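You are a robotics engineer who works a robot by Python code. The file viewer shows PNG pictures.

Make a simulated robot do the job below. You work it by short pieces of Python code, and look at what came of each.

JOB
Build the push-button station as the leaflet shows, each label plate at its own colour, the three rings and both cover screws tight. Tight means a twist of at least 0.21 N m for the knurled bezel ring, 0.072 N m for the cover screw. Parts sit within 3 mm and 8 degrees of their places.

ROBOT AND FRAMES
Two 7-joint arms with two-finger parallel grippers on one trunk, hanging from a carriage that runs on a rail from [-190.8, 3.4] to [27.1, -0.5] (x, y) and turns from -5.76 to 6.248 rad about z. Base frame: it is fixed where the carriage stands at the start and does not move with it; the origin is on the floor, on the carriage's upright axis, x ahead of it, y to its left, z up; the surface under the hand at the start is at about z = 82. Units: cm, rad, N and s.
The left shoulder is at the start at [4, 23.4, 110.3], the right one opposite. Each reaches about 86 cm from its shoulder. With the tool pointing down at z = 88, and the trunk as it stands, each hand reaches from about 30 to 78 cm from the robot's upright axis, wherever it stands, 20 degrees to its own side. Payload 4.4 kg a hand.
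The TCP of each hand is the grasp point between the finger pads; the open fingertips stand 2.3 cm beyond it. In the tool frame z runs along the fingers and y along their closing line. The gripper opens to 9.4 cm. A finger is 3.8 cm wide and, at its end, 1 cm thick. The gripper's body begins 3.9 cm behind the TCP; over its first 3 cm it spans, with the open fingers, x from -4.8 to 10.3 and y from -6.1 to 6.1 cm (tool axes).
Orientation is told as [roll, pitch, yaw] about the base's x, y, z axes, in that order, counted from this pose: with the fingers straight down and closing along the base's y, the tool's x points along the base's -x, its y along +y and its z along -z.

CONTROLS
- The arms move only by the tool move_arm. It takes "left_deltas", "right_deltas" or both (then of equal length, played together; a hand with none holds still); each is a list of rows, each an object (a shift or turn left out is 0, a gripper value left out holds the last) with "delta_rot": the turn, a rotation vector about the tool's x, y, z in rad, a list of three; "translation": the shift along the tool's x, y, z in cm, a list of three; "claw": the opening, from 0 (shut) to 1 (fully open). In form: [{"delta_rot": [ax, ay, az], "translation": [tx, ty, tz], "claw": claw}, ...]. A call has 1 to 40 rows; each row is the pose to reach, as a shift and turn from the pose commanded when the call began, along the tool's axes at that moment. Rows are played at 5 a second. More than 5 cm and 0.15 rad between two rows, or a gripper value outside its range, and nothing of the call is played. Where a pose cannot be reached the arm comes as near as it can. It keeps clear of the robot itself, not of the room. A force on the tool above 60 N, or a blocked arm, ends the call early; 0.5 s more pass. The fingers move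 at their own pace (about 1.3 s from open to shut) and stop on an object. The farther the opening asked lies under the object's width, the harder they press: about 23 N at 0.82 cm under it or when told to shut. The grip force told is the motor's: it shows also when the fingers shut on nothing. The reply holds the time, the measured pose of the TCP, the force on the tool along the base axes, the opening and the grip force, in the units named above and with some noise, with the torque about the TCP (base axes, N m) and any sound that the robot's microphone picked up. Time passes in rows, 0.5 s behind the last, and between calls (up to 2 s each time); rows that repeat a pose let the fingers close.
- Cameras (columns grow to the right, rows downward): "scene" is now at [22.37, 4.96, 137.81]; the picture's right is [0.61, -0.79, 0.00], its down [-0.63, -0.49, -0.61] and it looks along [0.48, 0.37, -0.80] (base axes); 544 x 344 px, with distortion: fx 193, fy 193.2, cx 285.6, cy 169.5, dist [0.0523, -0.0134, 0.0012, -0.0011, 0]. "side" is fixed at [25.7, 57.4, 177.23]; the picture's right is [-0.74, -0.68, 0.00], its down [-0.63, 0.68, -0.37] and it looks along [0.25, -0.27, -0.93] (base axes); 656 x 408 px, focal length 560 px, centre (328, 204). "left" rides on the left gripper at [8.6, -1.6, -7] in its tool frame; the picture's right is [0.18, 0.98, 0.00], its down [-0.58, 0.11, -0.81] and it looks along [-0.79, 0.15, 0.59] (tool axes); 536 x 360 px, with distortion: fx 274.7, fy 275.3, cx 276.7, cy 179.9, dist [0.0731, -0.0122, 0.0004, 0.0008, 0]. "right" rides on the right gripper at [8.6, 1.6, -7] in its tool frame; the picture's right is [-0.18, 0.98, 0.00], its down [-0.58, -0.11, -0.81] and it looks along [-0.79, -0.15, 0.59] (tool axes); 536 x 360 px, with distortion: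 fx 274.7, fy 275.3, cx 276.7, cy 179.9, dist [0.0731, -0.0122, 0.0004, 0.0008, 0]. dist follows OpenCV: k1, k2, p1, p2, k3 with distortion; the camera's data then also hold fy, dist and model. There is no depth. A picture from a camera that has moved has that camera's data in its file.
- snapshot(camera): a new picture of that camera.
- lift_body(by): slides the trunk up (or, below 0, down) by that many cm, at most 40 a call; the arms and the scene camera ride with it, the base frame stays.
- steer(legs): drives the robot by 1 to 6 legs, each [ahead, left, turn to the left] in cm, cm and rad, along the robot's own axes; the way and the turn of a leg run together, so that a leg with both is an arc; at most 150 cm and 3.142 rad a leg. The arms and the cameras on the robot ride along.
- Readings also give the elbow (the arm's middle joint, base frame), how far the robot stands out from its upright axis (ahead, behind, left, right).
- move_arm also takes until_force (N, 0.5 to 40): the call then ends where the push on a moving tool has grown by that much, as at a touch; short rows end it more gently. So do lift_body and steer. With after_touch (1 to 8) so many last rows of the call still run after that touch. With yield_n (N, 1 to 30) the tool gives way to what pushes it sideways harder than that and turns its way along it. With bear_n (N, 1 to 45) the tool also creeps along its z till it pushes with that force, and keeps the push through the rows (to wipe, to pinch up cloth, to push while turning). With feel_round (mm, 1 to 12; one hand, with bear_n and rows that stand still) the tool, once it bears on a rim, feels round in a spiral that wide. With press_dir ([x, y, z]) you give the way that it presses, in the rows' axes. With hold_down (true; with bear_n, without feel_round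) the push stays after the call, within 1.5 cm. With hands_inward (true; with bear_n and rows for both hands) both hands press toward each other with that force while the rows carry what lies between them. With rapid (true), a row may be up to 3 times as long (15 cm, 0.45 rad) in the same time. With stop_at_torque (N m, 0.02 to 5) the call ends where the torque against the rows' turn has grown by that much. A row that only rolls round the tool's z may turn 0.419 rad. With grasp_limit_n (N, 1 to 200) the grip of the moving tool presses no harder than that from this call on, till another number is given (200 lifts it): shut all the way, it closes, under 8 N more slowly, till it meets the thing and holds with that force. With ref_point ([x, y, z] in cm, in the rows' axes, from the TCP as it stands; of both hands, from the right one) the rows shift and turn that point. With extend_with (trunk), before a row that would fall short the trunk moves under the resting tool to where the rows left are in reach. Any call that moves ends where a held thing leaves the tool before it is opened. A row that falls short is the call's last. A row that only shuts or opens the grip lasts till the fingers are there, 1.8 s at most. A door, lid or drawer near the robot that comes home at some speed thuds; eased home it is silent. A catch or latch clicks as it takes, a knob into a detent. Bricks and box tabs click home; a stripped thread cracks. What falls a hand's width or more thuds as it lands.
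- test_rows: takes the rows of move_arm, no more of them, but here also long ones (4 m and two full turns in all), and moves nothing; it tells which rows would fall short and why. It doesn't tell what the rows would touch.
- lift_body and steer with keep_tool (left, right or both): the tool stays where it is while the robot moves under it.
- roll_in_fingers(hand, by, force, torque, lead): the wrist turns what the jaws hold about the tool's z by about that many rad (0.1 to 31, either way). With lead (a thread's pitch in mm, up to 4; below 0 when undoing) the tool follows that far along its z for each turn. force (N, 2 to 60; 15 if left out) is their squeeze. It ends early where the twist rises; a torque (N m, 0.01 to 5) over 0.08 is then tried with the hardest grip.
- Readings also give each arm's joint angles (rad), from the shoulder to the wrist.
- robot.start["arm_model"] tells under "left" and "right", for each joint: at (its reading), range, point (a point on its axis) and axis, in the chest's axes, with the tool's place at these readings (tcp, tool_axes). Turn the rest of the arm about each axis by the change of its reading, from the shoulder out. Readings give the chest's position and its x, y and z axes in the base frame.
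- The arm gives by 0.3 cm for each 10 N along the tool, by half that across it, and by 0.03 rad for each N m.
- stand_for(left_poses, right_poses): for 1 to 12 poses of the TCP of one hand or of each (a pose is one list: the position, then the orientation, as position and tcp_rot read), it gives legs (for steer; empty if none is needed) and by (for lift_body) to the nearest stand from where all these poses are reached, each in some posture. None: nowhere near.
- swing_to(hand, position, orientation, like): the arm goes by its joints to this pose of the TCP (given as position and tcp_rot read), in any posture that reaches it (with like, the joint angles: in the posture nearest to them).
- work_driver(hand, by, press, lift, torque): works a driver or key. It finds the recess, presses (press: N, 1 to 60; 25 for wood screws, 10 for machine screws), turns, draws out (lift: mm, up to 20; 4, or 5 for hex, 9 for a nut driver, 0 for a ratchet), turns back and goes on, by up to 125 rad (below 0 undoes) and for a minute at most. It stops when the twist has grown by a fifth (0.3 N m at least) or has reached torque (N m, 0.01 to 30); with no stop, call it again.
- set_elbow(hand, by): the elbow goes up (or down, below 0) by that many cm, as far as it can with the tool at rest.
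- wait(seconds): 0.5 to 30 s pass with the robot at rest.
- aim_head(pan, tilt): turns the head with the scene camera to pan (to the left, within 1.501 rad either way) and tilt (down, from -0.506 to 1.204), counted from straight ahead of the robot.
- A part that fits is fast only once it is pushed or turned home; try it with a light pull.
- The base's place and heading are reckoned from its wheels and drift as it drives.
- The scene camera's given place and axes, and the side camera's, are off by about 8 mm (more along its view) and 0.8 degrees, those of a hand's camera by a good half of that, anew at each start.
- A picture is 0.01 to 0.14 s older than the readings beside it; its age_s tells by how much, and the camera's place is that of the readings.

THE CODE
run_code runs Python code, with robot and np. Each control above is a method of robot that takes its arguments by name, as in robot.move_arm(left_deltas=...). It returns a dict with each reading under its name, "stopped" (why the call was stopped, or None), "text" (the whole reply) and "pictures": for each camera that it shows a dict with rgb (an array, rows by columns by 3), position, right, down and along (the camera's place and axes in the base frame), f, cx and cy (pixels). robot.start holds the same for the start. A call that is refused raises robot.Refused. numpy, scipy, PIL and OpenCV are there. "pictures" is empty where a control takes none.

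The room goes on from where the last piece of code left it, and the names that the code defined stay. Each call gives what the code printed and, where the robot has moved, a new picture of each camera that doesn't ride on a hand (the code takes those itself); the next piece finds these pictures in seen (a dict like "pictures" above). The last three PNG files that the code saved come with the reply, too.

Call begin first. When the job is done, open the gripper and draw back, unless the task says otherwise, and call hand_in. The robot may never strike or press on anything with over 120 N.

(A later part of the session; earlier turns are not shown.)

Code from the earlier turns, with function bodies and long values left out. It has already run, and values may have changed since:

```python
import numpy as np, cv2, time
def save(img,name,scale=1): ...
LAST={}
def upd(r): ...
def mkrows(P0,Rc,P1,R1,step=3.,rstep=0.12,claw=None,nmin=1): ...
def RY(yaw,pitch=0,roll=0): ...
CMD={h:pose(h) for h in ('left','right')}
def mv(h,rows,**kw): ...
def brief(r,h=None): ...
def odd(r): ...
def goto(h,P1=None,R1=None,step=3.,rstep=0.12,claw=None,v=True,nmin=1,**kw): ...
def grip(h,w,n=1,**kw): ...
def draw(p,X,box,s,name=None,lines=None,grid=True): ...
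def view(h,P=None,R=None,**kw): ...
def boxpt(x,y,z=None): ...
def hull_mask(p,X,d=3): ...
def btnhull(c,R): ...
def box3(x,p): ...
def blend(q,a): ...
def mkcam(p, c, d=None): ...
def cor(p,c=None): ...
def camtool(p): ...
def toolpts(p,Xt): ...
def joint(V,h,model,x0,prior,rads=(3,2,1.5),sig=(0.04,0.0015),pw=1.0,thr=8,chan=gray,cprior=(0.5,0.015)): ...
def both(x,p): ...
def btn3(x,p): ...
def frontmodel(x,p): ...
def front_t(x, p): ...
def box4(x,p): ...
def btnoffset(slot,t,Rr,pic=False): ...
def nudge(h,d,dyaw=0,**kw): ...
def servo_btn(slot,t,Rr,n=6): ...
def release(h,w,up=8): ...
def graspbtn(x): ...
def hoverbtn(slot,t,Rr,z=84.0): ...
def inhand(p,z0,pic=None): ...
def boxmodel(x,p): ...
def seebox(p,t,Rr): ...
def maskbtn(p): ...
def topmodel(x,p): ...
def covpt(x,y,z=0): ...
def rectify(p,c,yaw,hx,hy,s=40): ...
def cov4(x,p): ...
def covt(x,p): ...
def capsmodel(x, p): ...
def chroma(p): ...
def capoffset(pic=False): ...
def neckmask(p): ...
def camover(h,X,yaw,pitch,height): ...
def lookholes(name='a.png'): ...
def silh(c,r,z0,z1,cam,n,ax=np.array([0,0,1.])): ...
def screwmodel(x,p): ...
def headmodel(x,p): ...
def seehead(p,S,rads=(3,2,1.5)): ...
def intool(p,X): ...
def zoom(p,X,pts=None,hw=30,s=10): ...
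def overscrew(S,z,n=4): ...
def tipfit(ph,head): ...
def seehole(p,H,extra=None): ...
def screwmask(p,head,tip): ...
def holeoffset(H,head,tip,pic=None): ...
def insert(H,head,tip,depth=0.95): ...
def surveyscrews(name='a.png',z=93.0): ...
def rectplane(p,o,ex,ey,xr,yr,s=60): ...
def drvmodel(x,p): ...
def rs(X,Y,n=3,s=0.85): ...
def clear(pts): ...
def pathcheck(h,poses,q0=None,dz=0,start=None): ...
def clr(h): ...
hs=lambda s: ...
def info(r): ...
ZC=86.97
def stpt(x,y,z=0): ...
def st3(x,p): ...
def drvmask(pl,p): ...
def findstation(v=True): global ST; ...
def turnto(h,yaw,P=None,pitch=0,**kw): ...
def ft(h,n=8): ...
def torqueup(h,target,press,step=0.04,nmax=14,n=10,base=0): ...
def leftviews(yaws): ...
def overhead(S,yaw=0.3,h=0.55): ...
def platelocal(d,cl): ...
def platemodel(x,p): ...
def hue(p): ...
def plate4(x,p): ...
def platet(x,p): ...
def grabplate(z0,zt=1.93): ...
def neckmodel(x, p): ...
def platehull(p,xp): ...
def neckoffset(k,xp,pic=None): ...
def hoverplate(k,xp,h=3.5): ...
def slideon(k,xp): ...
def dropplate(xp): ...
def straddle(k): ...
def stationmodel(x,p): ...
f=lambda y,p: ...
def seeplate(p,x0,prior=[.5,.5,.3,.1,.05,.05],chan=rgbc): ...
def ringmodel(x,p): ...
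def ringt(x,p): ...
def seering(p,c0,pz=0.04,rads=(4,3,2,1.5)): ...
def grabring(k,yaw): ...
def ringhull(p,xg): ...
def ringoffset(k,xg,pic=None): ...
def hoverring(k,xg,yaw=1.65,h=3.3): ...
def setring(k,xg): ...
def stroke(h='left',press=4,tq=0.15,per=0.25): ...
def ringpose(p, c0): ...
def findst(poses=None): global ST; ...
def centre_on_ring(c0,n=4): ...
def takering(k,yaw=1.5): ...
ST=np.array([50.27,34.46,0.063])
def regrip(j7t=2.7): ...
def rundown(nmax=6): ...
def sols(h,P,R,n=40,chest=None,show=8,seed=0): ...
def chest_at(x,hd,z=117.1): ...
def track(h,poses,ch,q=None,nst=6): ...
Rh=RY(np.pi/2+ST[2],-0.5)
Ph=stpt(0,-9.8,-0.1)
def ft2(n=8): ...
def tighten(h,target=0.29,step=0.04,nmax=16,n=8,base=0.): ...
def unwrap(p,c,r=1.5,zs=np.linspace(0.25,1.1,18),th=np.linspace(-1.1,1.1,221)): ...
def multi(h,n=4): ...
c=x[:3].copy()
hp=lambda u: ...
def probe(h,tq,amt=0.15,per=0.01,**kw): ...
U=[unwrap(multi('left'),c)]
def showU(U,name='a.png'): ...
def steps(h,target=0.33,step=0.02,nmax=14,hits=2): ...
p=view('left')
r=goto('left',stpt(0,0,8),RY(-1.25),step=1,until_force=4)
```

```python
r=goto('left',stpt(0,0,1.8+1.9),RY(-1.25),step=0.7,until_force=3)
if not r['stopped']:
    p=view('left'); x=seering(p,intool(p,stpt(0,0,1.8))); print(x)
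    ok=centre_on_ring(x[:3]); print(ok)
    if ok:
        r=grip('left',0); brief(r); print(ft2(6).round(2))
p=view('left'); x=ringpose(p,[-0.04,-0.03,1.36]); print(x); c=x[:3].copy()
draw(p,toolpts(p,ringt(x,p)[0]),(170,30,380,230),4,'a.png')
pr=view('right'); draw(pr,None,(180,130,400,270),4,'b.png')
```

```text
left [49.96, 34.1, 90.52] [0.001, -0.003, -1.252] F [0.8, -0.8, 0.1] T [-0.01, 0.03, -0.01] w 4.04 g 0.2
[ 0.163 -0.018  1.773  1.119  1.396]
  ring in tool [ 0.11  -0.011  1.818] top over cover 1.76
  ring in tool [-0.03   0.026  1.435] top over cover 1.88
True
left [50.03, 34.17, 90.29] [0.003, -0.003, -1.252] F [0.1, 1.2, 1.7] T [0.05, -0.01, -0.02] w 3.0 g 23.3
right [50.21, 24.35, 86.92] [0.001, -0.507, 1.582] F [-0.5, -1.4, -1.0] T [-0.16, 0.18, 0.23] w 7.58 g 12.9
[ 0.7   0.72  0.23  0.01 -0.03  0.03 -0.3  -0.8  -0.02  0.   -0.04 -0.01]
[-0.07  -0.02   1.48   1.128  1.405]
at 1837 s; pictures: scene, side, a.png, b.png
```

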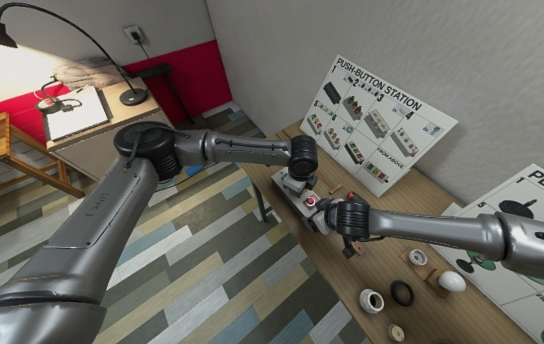

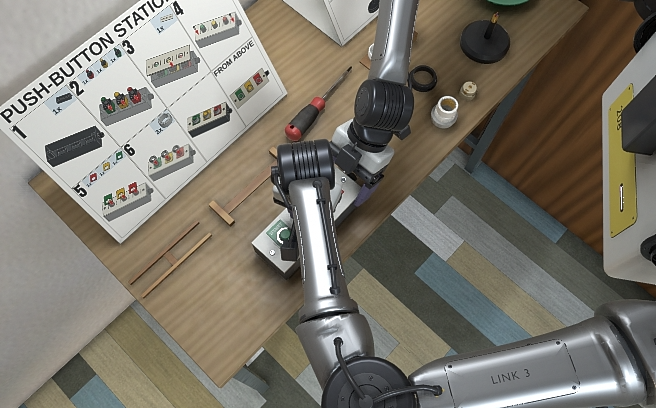

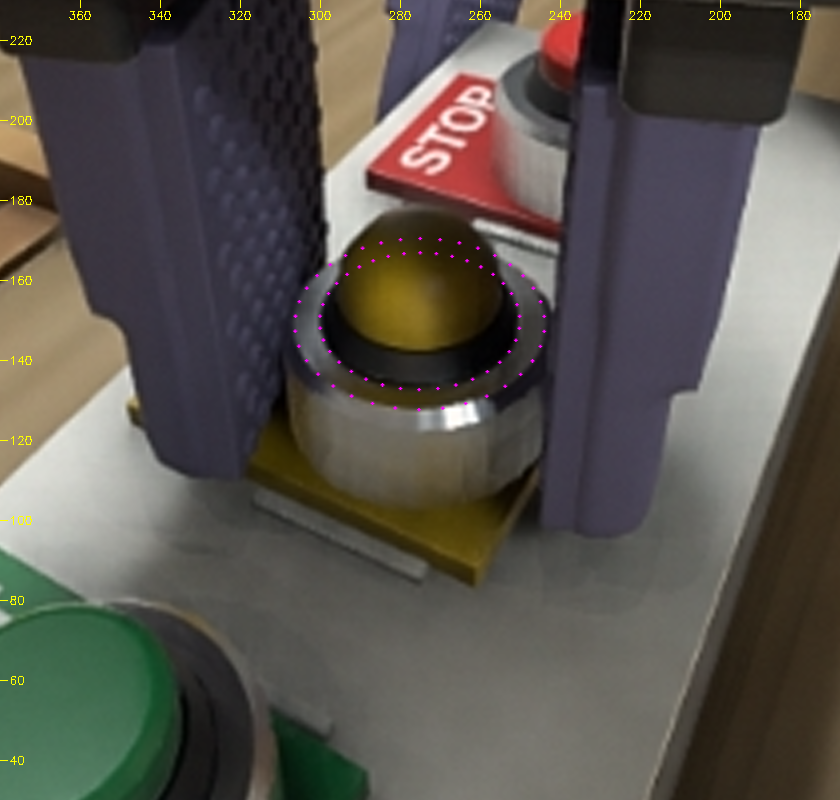

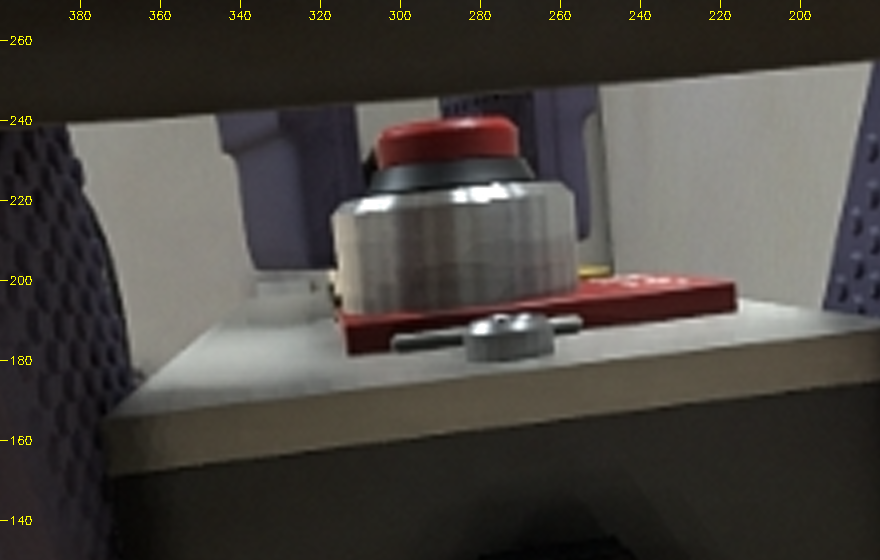

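```python
U=[unwrap(multi('left',3),c)]
T=steps('left',0.32,0.025,26)
U.append(unwrap(multi('left',3),c)); showU(U,'c.png')
p=view('left'); draw(p,None,(170,30,380,230),4,'a.png')
```

```text
0 yaw -1.264 Tz 0.18 w 3.0 F [1.0, 0.5, -0.2] other [-1.0, -1.0, -0.7] -0.11
1 yaw -1.291 Tz 0.24 w 3.0 F [0.6, -0.5, -0.3] other [-0.1, -1.3, -0.3] -0.14
2 yaw -1.32 Tz 0.15 w 3.0 F [0.4, 0.2, -0.4] other [-1.5, -1.4, -0.6] -0.02
3 yaw -1.34 Tz 0.21 w 3.0 F [0.3, 0.9, -2.4] other [-0.9, -1.1, 0.1] -0.1
4 yaw -1.368 Tz 0.21 w 3.0 F [0.3, 1.3, -2.5] other [-0.6, 0.0, 1.0] -0.12
5 yaw -1.387 Tz 0.21 w 3.0 F [1.6, 0.4, -3.8] other [-0.6, -1.5, 1.3] -0.07
6 yaw -1.412 Tz 0.18 w 3.0 F [0.2, -0.2, -3.3] other [-0.2, 0.1, 0.5] -0.14
7 yaw -1.441 Tz 0.2 w 3.0 F [0.7, -0.9, -4.0] other [-1.3, -0.2, 1.1] -0.16
8 yaw -1.464 Tz 0.2 w 3.01 F [0.2, -0.3, -3.2] other [-1.0, -0.1, 0.3] -0.13
9 yaw -1.494 Tz 0.18 w 3.01 F [0.7, 1.0, -1.2] other [0.0, -0.3, 0.0] -0.16
10 yaw -1.515 Tz 0.13 w 3.01 F [1.4, 0.3, -2.6] other [-1.0, -0.6, -0.1] -0.12
11 yaw -1.543 Tz 0.17 w 3.01 F [0.7, -0.7, -1.7] other [0.5, 0.8, -0.5] -0.16
12 yaw -1.568 Tz 0.17 w 3.01 F [1.6, 0.4, 0.5] other [-0.9, -0.5, -0.3] -0.16
13 yaw -1.592 Tz 0.11 w 3.01 F [0.1, 0.2, -1.3] other [0.3, 0.4, -0.1] -0.15
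14 yaw -1.614 Tz 0.13 w 3.01 F [0.9, 0.1, -0.8] other [0.1, -0.3, 0.2] -0.13
15 yaw -1.645 Tz 0.07 w 3.0 F [1.0, -0.9, 0.6] other [0.0, -1.5, 0.4] -0.17
16 yaw -1.671 Tz 0.1 w 2.97 F [1.9, 0.8, 0.2] other [0.7, -0.1, 0.1] 0.04
17 yaw -1.696 Tz 0.03 w 2.97 F [0.1, 0.7, 0.1] other [0.5, -1.2, 0.2] 0.01
18 yaw -1.723 Tz 0.09 w 2.92 F [0.1, -0.2, -0.2] other [0.1, -1.7, 1.7] 0.01
19 yaw -1.747 Tz 0.12 w 2.91 F [-1.0, -0.5, -1.0] other [-0.5, -0.2, 0.4] -0.13
20 yaw -1.767 Tz 0.16 w 2.91 F [1.5, -0.9, -0.8] other [-0.9, 0.8, 0.8] -0.24
21 yaw -1.787 Tz 0.23 w 2.91 F [0.1, 0.5, 0.1] other [0.6, 1.0, 0.2] -0.26
22 yaw -1.818 Tz 0.28 w 2.91 F [-1.2, 2.6, 0.6] other [0.1, -1.7, 0.2] -0.21
23 yaw -1.836 Tz 0.25 w 2.92 F [0.5, -0.1, 0.2] other [-0.3, -1.3, 0.4] -0.19
24 yaw -1.866 Tz 0.17 w 2.92 F [0.6, 0.5, -0.1] other [0.1, -0.7, 0.4] -0.14
25 yaw -1.885 Tz 0.24 w 2.87 F [1.7, -1.1, 2.8] other [-0.9, -0.8, -1.1] -0.42
at 1854 s; pictures: scene, side, c.png, a.png
```

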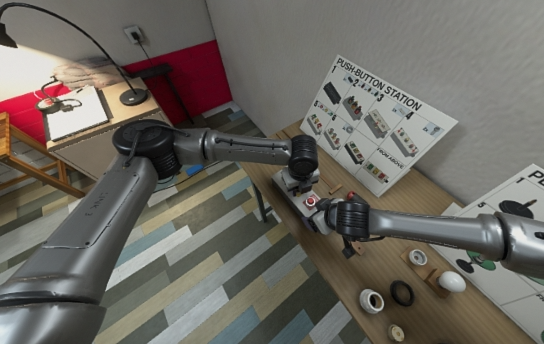

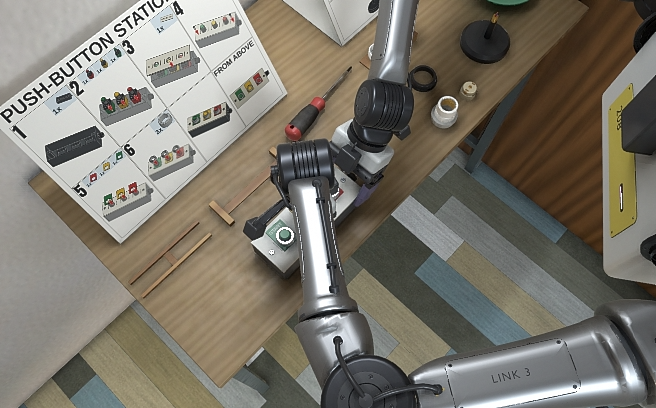

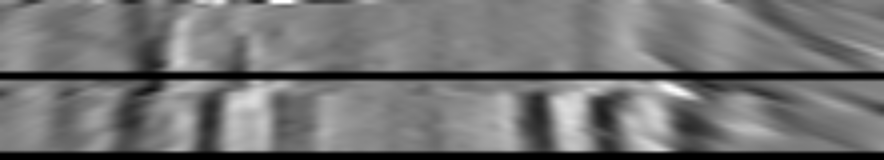

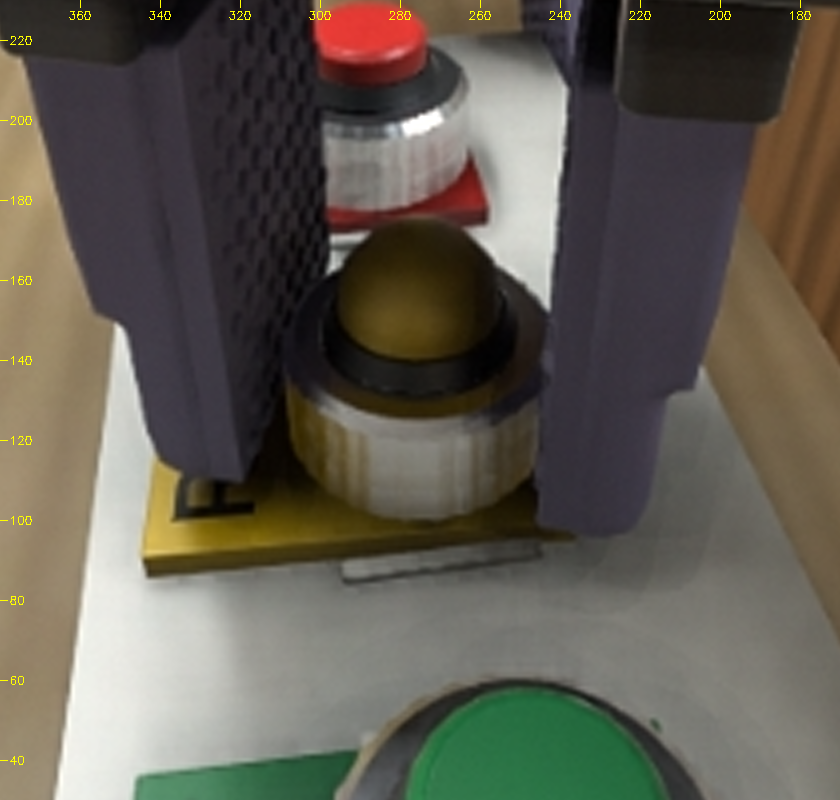

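```python
def reflat(h,back=np.pi/6,zt=1.28):
    grip(h,3.9)
    r=mv(h,[{'delta_rot':[0,0,-back*i/4]} for i in range(1,5)],until_force=5)
    if odd(r): brief(r,h); return False
    if not centre2(h,[-0.04,-0.03 if h=='left' else 0.0,1.45],zt): print('centring failed'); return False
    r=grip(h,0); brief(r,h); return True
def centre2(h,c0,zt=1.3,n=5):
    x=np.array(c0,float); y0=-0.03 if h=='left' else 0.0
    for i in range(n):
        p=view(h); x=ringpose(p,x[:3])[:3]; d=np.array([x[0]+0.04,x[1]-y0,x[2]-zt]); print('  ring in tool',x,'top over cover',round(toolpts(p,x)[2]-ZC,2))
        if abs(d[0])<0.1 and abs(d[1])<0.08 and abs(d[2])<0.08: return True
        if np.abs(d[:2]).max()>0.45 or abs(d[2])>0.9: return False
        g=0.85 if np.abs(d).max()>0.25 else 0.6
        r=nudge(h,CMD[h][1]@d*g,step=0.3,until_force=3); x=x-d*g
        if r['stopped']: return False
    return np.abs(d).max()<0.16
if reflat('left'):
    T=steps('left',0.32,0.02,24,hits=3)
p=view('left'); x=ringpose(p,[-0.04,-0.03,1.3]); print(x); draw(p,None,(170,30,380,230),4,'a.png')
pr=view('right'); draw(pr,None,(180,130,400,270),4,'b.png')
```

```text
ring in tool [-0.011 -0.058  1.429] top over cover 1.76
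  ring in tool [-0.005 -0.066  1.431] top over cover 1.77
  ring in tool [-0.083  0.002  1.328] top over cover 1.84
left [50.02, 34.43, 90.19] [0.003, -0.002, -1.371] F [1.1, -0.1, 0.3] T [0.02, -0.01, 0.1] w 2.93 g 22.4
0 yaw -1.382 Tz 0.23 w 2.93 F [1.8, 2.0, -0.1] other [-1.3, -2.1, -0.2] -0.18
1 yaw -1.411 Tz 0.28 w 2.93 F [1.1, 0.6, -0.5] other [-0.3, -1.5, 0.1] 0.01
2 yaw -1.428 Tz 0.27 w 2.93 F [1.2, 0.3, 0.4] other [-1.1, -1.7, -0.2] -0.04
3 yaw -1.443 Tz 0.25 w 2.93 F [0.1, -0.6, -0.3] other [-1.2, -1.6, 0.9] -0.06
4 yaw -1.465 Tz 0.26 w 2.93 F [1.3, -0.4, 0.8] other [-0.1, -1.5, -0.1] -0.34
5 yaw -1.481 Tz 0.26 w 2.93 F [2.4, -0.5, -0.1] other [-1.3, -1.2, -0.4] -0.12
6 yaw -1.504 Tz 0.27 w 2.93 F [1.8, -1.5, 0.1] other [-1.3, 0.3, -0.1] -0.14
7 yaw -1.525 Tz 0.31 w 2.93 F [1.5, 1.5, -0.1] other [-1.4, -1.5, -0.1] -0.31
8 yaw -1.543 Tz 0.28 w 2.93 F [3.6, 0.3, 0.0] other [-2.8, -1.2, -0.6] -0.01
9 yaw -1.562 Tz 0.27 w 2.93 F [2.0, -0.3, 0.3] other [-1.7, -1.1, -0.5] 0.01
10 yaw -1.589 Tz 0.28 w 2.93 F [0.4, 0.9, 0.9] other [-1.9, -1.7, 0.2] -0.11
11 yaw -1.604 Tz 0.32 w 2.93 F [2.4, 0.9, -0.5] other [-2.6, -0.3, -0.3] -0.14
12 yaw -1.625 Tz 0.3 w 2.93 F [3.2, 1.0, 0.5] other [-1.7, -0.9, 1.0] -0.14
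13 yaw -1.644 Tz 0.36 w 2.93 F [0.9, 0.5, 0.4] other [-1.3, -0.9, -0.5] -0.06
14 yaw -1.666 Tz 0.32 w 2.93 F [1.5, 0.2, -0.5] other [-1.6, -0.9, 0.1] -0.06
[-0.095 -0.022  1.348  1.128  1.405]
at 1866 s; pictures: scene, side, a.png, b.png
```

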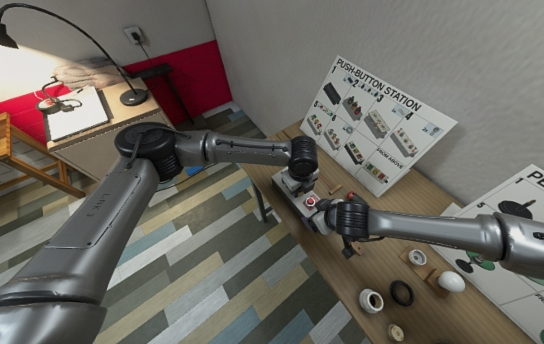

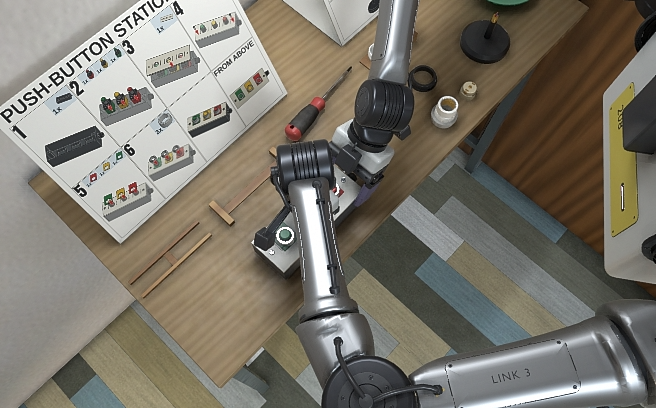

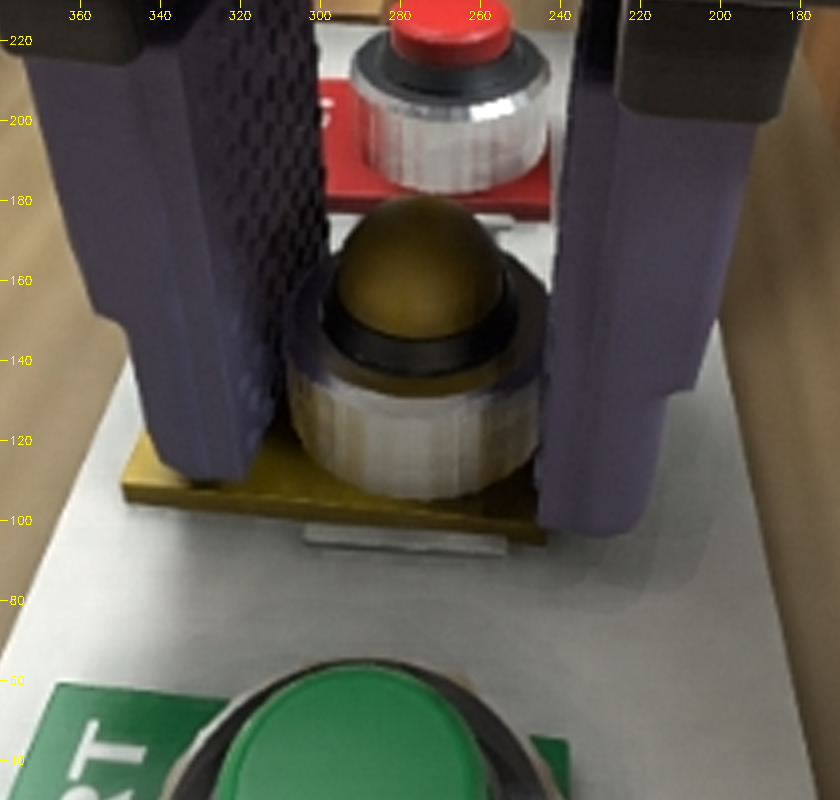

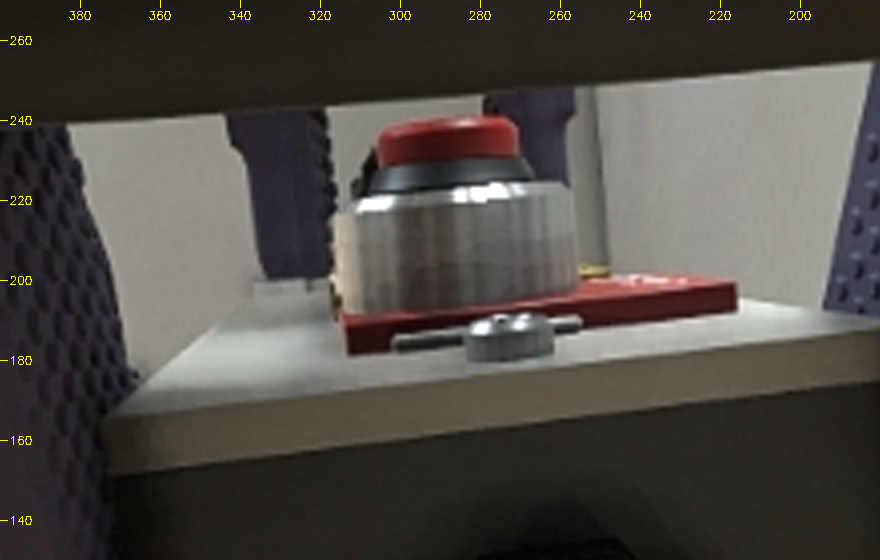

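```python
grip('left',4.0); nudge('left',[0,0,1],until_force=4); nudge('left',[0,0,4.5])
r=goto('left',stpt(0,5.6,8),RY(-1.33),step=1.5,v=False,until_force=5)
r=goto('left',stpt(0,5.6,1.8+1.9),RY(-1.33),step=0.7,until_force=3)
if not r['stopped']:
    p=view('left'); x=seering(p,intool(p,stpt(0,5.6,1.8))); print(x)
    if centre2('left',x[:3],1.3):
        r=grip('left',0); brief(r,'left')
        T=steps('left',0.30,0.02,20,hits=4)
p=view('left'); x=ringpose(p,[-0.04,-0.03,1.3]); print(x); draw(p,None,(170,30,380,230),4,'a.png')
```

```text
left [50.16, 39.92, 90.81] [-0.005, 0.0, -1.337] F [-0.6, 0.2, -0.2] T [-0.01, -0.02, 0.01] w 4.04 g 0.0
[-0.097 -0.054  1.973  1.135  1.424]
  ring in tool [-0.001 -0.077  1.882] top over cover 1.9
  ring in tool [-0.06  -0.017  1.403] top over cover 1.9
  ring in tool [-0.043 -0.02   1.292] top over cover 1.81
left [50.07, 39.96, 90.05] [-0.003, 0.0, -1.338] F [-1.1, 0.4, 0.6] T [0.02, -0.01, -0.08] w 2.89 g 22.9
0 yaw -1.347 Tz 0.29 w 2.89 F [2.1, 1.8, 0.1] other [0.5, -2.2, 0.0] -0.18
1 yaw -1.361 Tz 0.31 w 2.89 F [0.3, 2.5, -1.3] other [0.6, -2.1, 0.6] -0.16
2 yaw -1.379 Tz 0.38 w 2.89 F [1.7, 2.9, -0.2] other [-2.2, -2.1, 0.0] -0.04
3 yaw -1.403 Tz 0.4 w 2.89 F [0.4, 0.5, 0.2] other [-1.1, -1.9, -0.7] 0.02
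4 yaw -1.419 Tz 0.39 w 2.9 F [2.3, 1.7, 0.0] other [-2.6, -1.4, 0.6] -0.3
[-0.086 -0.029  1.335  1.128  1.405]
at 1880 s; pictures: scene, side, a.png
```

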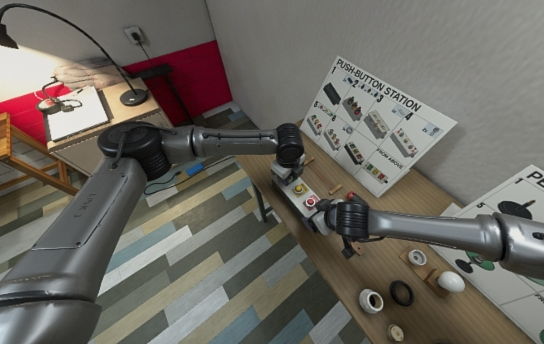

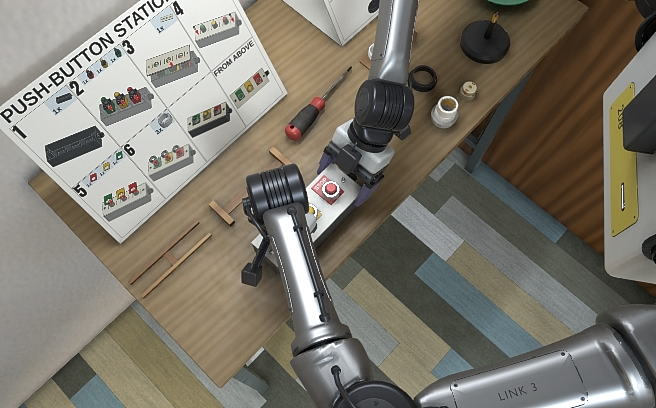

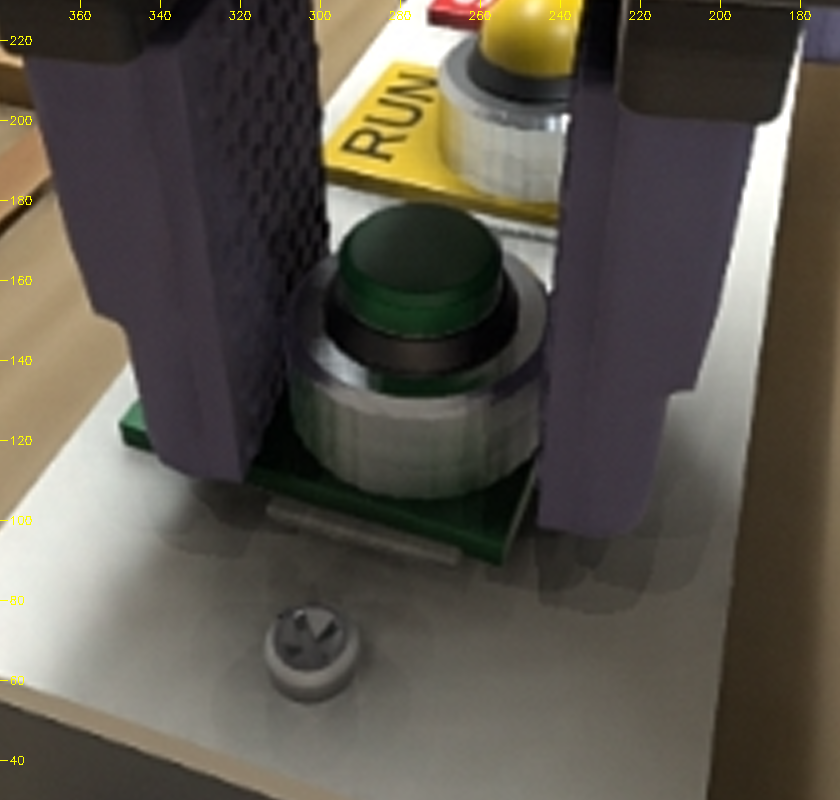

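```python
grip('left',4.0); nudge('left',[0,0,1],until_force=4); nudge('left',[0,0,7]); grip('left',9.4)
grip('right',9.4); r=goto('right',Ph-Rh[:,2]*12,Rh,step=1.5,until_force=5)
Rl=RY(-np.pi/2+ST[2],-0.5); Pl=stpt(0,9.8,-0.1)
r=goto('left',Pl-Rl[:,2]*12,Rl,step=2,until_force=5); clr('left')
r=goto('left',Pl-Rl[:,2]*5,Rl,step=1.5,until_force=4); clr('left')
p=view('left'); draw(p,st3(ST,p)[0],(0,0,536,360),2,'a.png')
```

```text
right [50.12, 18.63, 97.34] [0.0, -0.505, 1.58] F [0.3, 0.3, -1.0] T [0.03, -0.01, -0.04] w 9.4 g 0.1
left [50.17, 49.79, 97.3] [0.001, -0.503, -1.555] F [0.0, 0.5, 0.4] T [-0.02, -0.01, 0.0] w 9.4 g 0.0
left q [1.393, 0.648, -1.407, 1.26, 1.922, -1.559, -1.529] elbow [17.14, 55.48, 111.59] clear [26. 39. 70. 13.]
left [50.02, 46.51, 91.43] [0.0, -0.503, -1.565] F [0.1, 0.4, 0.1] T [0.01, 0.01, 0.01] w 9.4 g 0.1
left q [1.293, 0.627, -1.417, 1.318, 1.859, -1.456, -1.501] elbow [17.39, 55.04, 108.57] clear [24. 38. 70.  7.]
at 1899 s; pictures: scene, side, a.png
```

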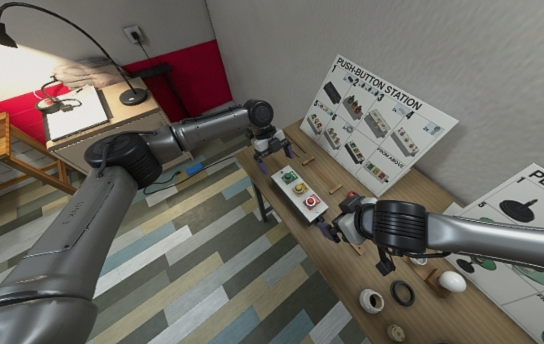

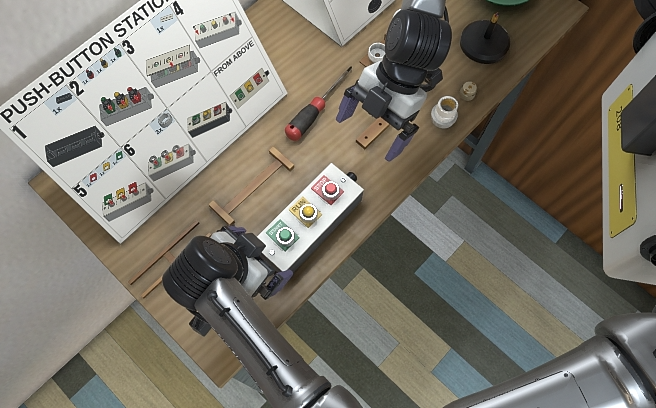

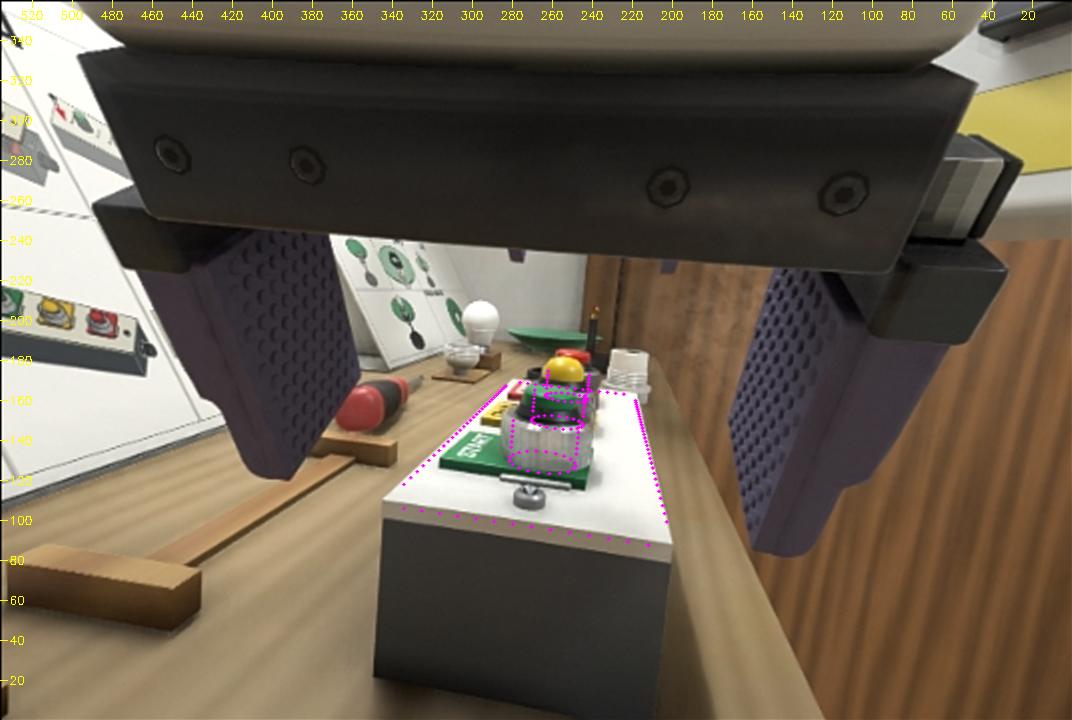

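```python
r=goto('left',Pl,Rl,step=0.8,until_force=4); clr('left')
if not r['stopped']:
    for w in (8.1,7.6,7.0): r=grip('left',w); brief(r,'left')
    pathcheck('right',[(stpt(0,-5.6,9),RY(1.75)),(stpt(0,-5.6,3.2),RY(1.75)),(stpt(0,-5.6,3.2),RY(0.8))])
```

```text
left [50.07, 44.16, 86.83] [0.0, -0.503, -1.565] F [0.0, 0.4, -0.3] T [-0.02, 0.03, -0.01] w 9.4 g 0.2
left q [1.232, 0.6, -1.454, 1.33, 1.824, -1.37, -1.494] elbow [17.84, 53.55, 106.2] clear [22. 39. 69.  3.]
left [50.04, 44.16, 86.82] [0.0, -0.501, -1.566] F [-0.1, 0.2, 0.1] T [0.01, 0.0, 0.01] w 8.07 g 0.1
left [50.05, 44.17, 86.82] [0.0, -0.501, -1.566] F [0.4, -0.1, 0.9] T [-0.01, 0.01, 0.01] w 9.04 g 0.0
left [50.04, 44.17, 86.82] [0.001, -0.5, -1.563] F [-0.6, 0.6, -0.2] T [-0.06, 0.0, 0.03] w 7.61 g 13.3
[50.2 28.7 96. ] err 0.0 margin 0.09 [ 1.81  0.15 -2.01  1.66 -1.35  1.16 -2.91] elbow [ 59.  -0. 125.] clear [19. 24. 22. 13.]
[50.2 28.7 90.2] err 0.0 margin 0.11 [ 1.72  0.12 -2.07  1.62 -1.43  1.09 -2.89] elbow [ 59.   1. 121.] clear [21. 28. 26.  8.]
[50.2 28.7 90.2] err 0.0 margin 0.44 [ 1.76  0.1  -2.12  1.62 -1.38  1.04 -1.95] elbow [ 59.   2. 122.] clear [21. 28. 26.  8.]
at 1908 s; pictures: scene, side
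```

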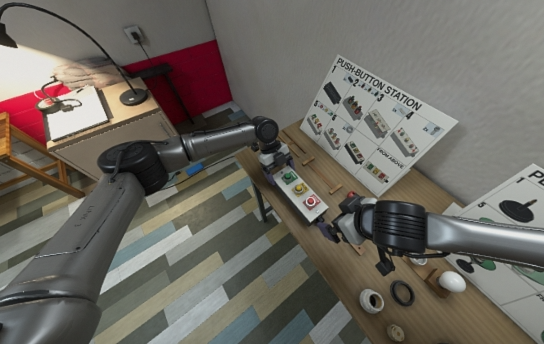

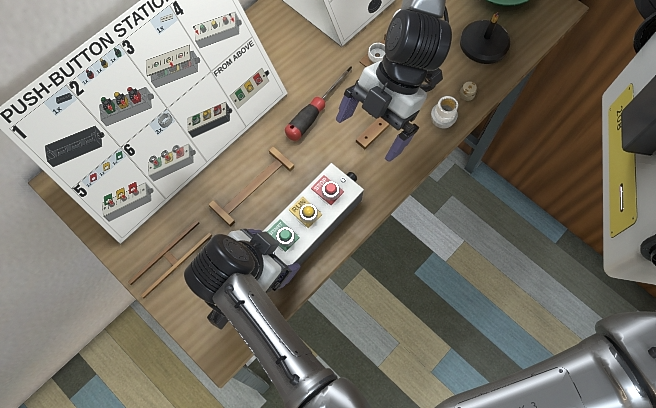

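```python
r=goto('right',stpt(0,-5.6,9),RY(1.55),step=1.5,claw=4.2/9.4,until_force=5); clr('right')
r=goto('right',stpt(0,-5.6,5.6),RY(1.55),step=0.8,until_force=3)
p=view('right'); c0=intool(p,stpt(0,-5.6,1.8)); x=seering(p,c0); print(c0,x)
draw(p,toolpts(p,ringt(x,p)[0]),(170,30,380,230),4,'a.png')
```

```text
right [50.17, 28.6, 96.12] [0.0, -0.001, 1.551] F [0.4, 0.1, -0.5] T [0.03, 0.03, 0.0] w 4.21 g 0.1
right q [1.831, 0.138, -2.03, 1.662, -1.328, 1.138, -2.714] elbow [59.16, 0.03, 125.57] clear [23. 28. 26. 14.]
right [50.09, 28.64, 92.49] [0.0, -0.001, 1.551] F [0.5, 0.4, 0.9] T [0.02, 0.0, 0.02] w 4.21 g 0.2
[-0.003 -0.112  3.703] [-0.034  0.014  3.704  1.119  1.387]
at 1915 s; pictures: scene, side, a.png
```

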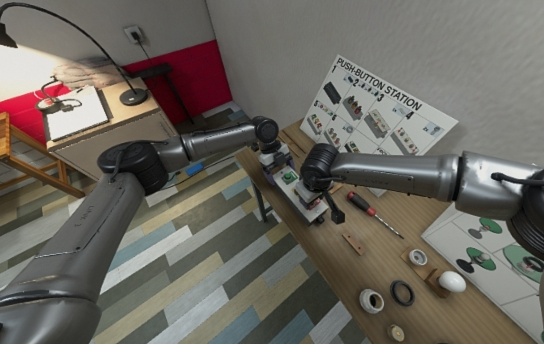

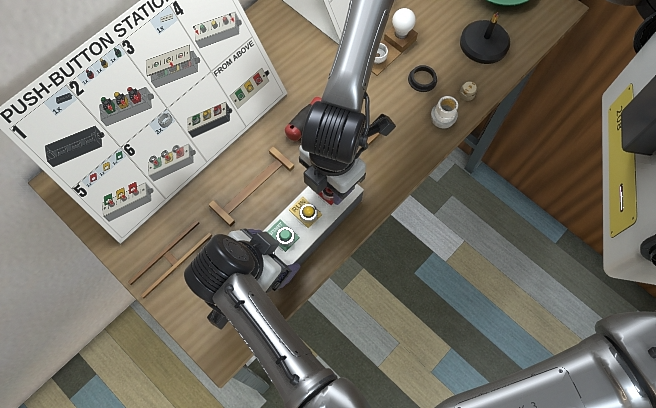

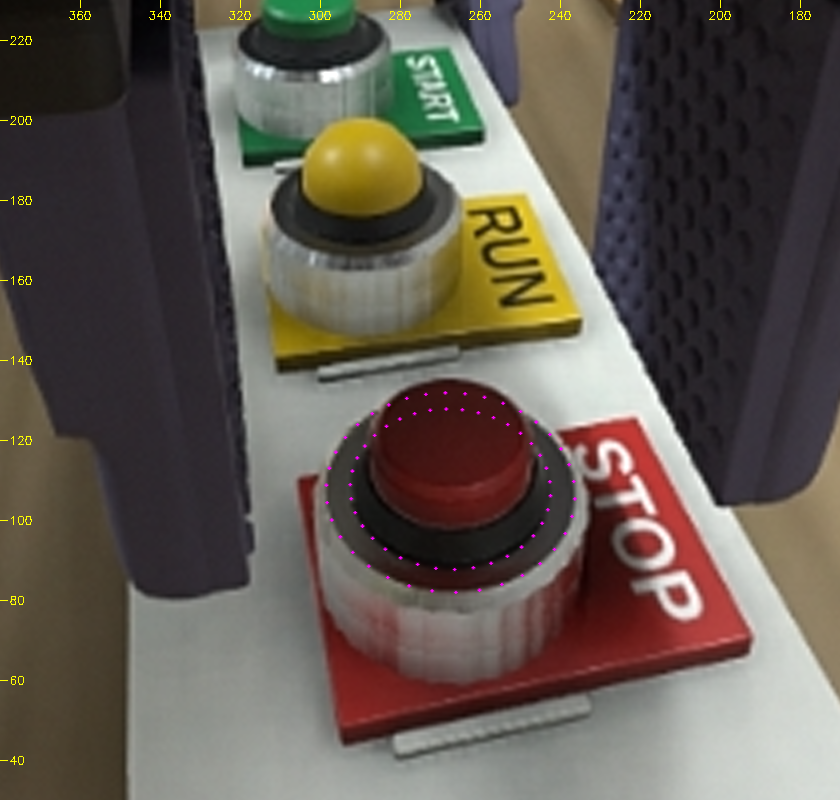

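```python
r=nudge('right',[0,0,-1.9],step=0.6,until_force=3); brief(r,'right')
if not r['stopped']:
    p=view('right'); x=seering(p,intool(p,stpt(0,-5.6,1.8))); print(x)
    if centre2('right',x[:3],1.33):
        r=grip('right',0); brief(r); print(ft2(5).round(2))
p=view('right'); x=ringpose(p,[-0.04,0,1.33]); print(x); c=x[:3].copy(); draw(p,toolpts(p,ringt(x,p)[0]),(170,30,380,230),4,'a.png')
pl=view('left'); draw(pl,None,(160,130,380,270),4,'b.png')
```

```text
right [50.11, 28.61, 90.46] [0.0, -0.001, 1.551] F [-0.8, -0.5, 0.5] T [0.03, 0.01, -0.07] w 4.21 g 0.1
[0.034 0.108 1.739 1.112 1.384]
  ring in tool [-0.074  0.094  1.847] top over cover 1.69
  ring in tool [-0.04   0.047  1.46 ] top over cover 1.72
  ring in tool [-0.045  0.042  1.36 ] top over cover 1.8
left [50.03, 44.17, 86.82] [0.0, -0.503, -1.567] F [0.1, -0.6, 0.3] T [0.0, 0.05, -0.06] w 7.6 g 13.2
right [50.03, 28.71, 90.1] [-0.001, -0.001, 1.545] F [0.1, -0.6, -0.1] T [0.06, 0.01, -0.04] w 2.92 g 22.5
[-0.3   0.18  0.08 -0.01  0.   -0.02 -0.12  0.06  0.26 -0.   -0.02 -0.03]
[-0.003  0.049  1.377  1.128  1.405]
at 1924 s; pictures: scene, side, a.png, b.png
```

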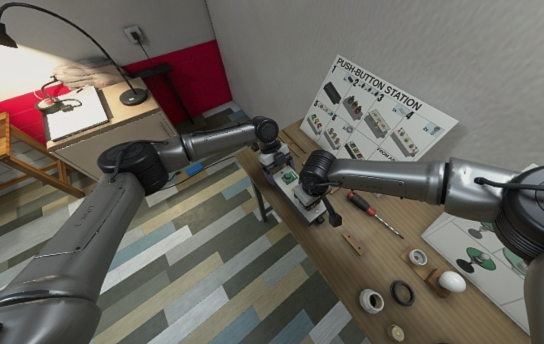

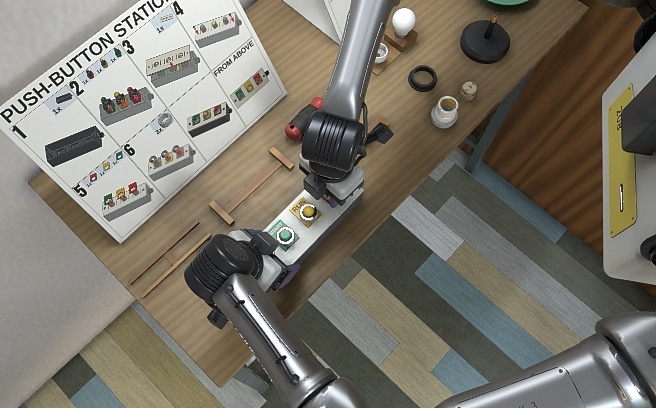

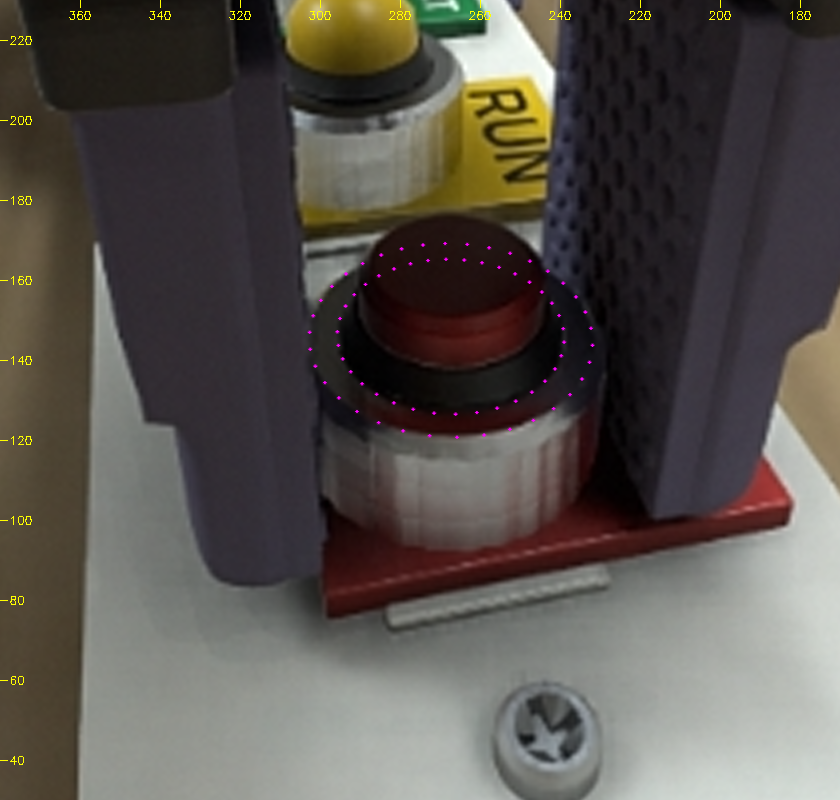

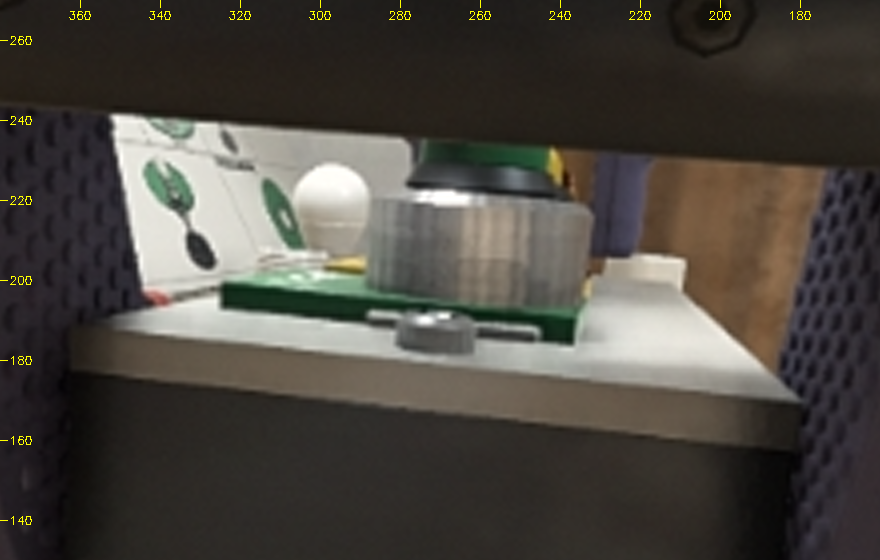

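```python
T=steps('right',0.32,0.025,36,hits=3)
p=view('right'); x=ringpose(p,[-0.04,0,1.33]); print(x); draw(p,None,(170,30,380,230),4,'a.png')
pl=view('left'); draw(pl,None,(160,130,380,270),4,'b.png')
```

```text
0 yaw 1.527 Tz 0.13 w 2.92 F [-0.8, -0.1, 0.4] other [0.0, -0.6, -0.1] -0.03
1 yaw 1.507 Tz 0.19 w 2.92 F [-0.2, -0.3, -0.2] other [0.4, 0.0, 1.3] -0.1
2 yaw 1.478 Tz 0.21 w 2.92 F [-0.2, -1.2, 0.0] other [-0.5, -1.4, 0.0] -0.09
3 yaw 1.455 Tz 0.2 w 2.92 F [0.4, 0.9, 0.0] other [-0.3, -0.7, -0.4] -0.17
4 yaw 1.43 Tz 0.21 w 2.92 F [0.2, 0.2, 0.5] other [0.1, -0.6, -0.3] -0.12
5 yaw 1.408 Tz 0.17 w 2.92 F [-0.1, 0.3, -0.1] other [0.2, 0.0, 1.0] -0.12
6 yaw 1.379 Tz 0.17 w 2.92 F [0.5, -0.5, 1.2] other [0.1, 0.3, 0.2] -0.1
7 yaw 1.358 Tz 0.25 w 2.92 F [-0.7, 1.0, 0.2] other [-0.3, 0.0, 0.4] -0.14
8 yaw 1.328 Tz 0.22 w 2.92 F [1.2, -0.4, -0.1] other [0.5, 0.1, 0.7] -0.22
9 yaw 1.309 Tz 0.24 w 2.92 F [1.2, -0.1, 0.2] other [-0.1, 0.0, -0.6] -0.2
10 yaw 1.279 Tz 0.25 w 2.92 F [0.8, -0.2, -0.1] other [0.4, 0.8, -0.7] -0.21
11 yaw 1.261 Tz 0.23 w 2.92 F [1.2, -0.1, -0.4] other [-0.9, 0.6, 0.0] -0.2
12 yaw 1.231 Tz 0.18 w 2.92 F [-1.3, -1.0, -0.5] other [0.8, -0.8, 0.0] -0.01
13 yaw 1.207 Tz 0.23 w 2.92 F [-1.8, -1.5, -0.6] other [2.0, 0.6, -0.4] 0.01
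14 yaw 1.179 Tz 0.24 w 2.92 F [0.2, -0.9, 0.1] other [1.5, 0.7, -0.1] -0.07
15 yaw 1.154 Tz 0.25 w 2.92 F [-1.5, 0.0, 0.5] other [0.9, 0.0, 0.8] -0.08
16 yaw 1.135 Tz 0.28 w 2.92 F [-1.4, -1.9, 0.2] other [0.4, 1.6, 0.6] -0.1
17 yaw 1.109 Tz 0.27 w 2.92 F [-0.5, -1.2, -0.4] other [0.6, 0.6, -0.8] -0.15
18 yaw 1.083 Tz 0.28 w 2.92 F [-1.1, -1.6, 0.4] other [2.4, 1.3, 0.2] -0.09
19 yaw 1.055 Tz 0.27 w 2.92 F [-1.2, -2.0, -0.7] other [1.1, 1.3, 0.4] 0.0
20 yaw 1.031 Tz 0.26 w 2.92 F [-2.2, -0.6, 0.3] other [1.8, 0.5, 0.0] -0.03
21 yaw 1.009 Tz 0.24 w 2.92 F [-2.3, -2.3, 0.5] other [1.8, 1.1, 0.3] -0.06
22 yaw 0.984 Tz 0.29 w 2.92 F [-1.4, -2.4, -1.2] other [2.2, 2.2, 0.3] -0.06
23 yaw 0.961 Tz 0.27 w 2.92 F [-1.4, -1.3, 0.1] other [2.0, 2.0, 0.3] 0.03
24 yaw 0.934 Tz 0.33 w 2.92 F [-3.0, -0.7, -0.3] other [2.2, 1.4, -0.3] -0.05
25 yaw 0.909 Tz 0.29 w 2.92 F [-2.2, -0.6, 0.4] other [1.5, 0.7, -0.3] -0.06
26 yaw 0.882 Tz 0.27 w 2.92 F [-1.7, -1.5, -0.4] other [1.5, 0.2, -0.5] -0.14
27 yaw 0.865 Tz 0.31 w 2.92 F [-1.5, -2.0, -0.1] other [2.0, 1.2, 0.4] -0.09
28 yaw 0.836 Tz 0.38 w 2.92 F [-1.1, -3.0, 0.2] other [1.3, 0.8, 0.0] -0.08
29 yaw 0.811 Tz 0.32 w 2.92 F [-2.2, -1.0, 0.1] other [0.8, 2.0, 0.5] -0.16
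[0.01  0.053 1.373 1.128 1.405]
at 1940 s; pictures: scene, side, a.png, b.png
```

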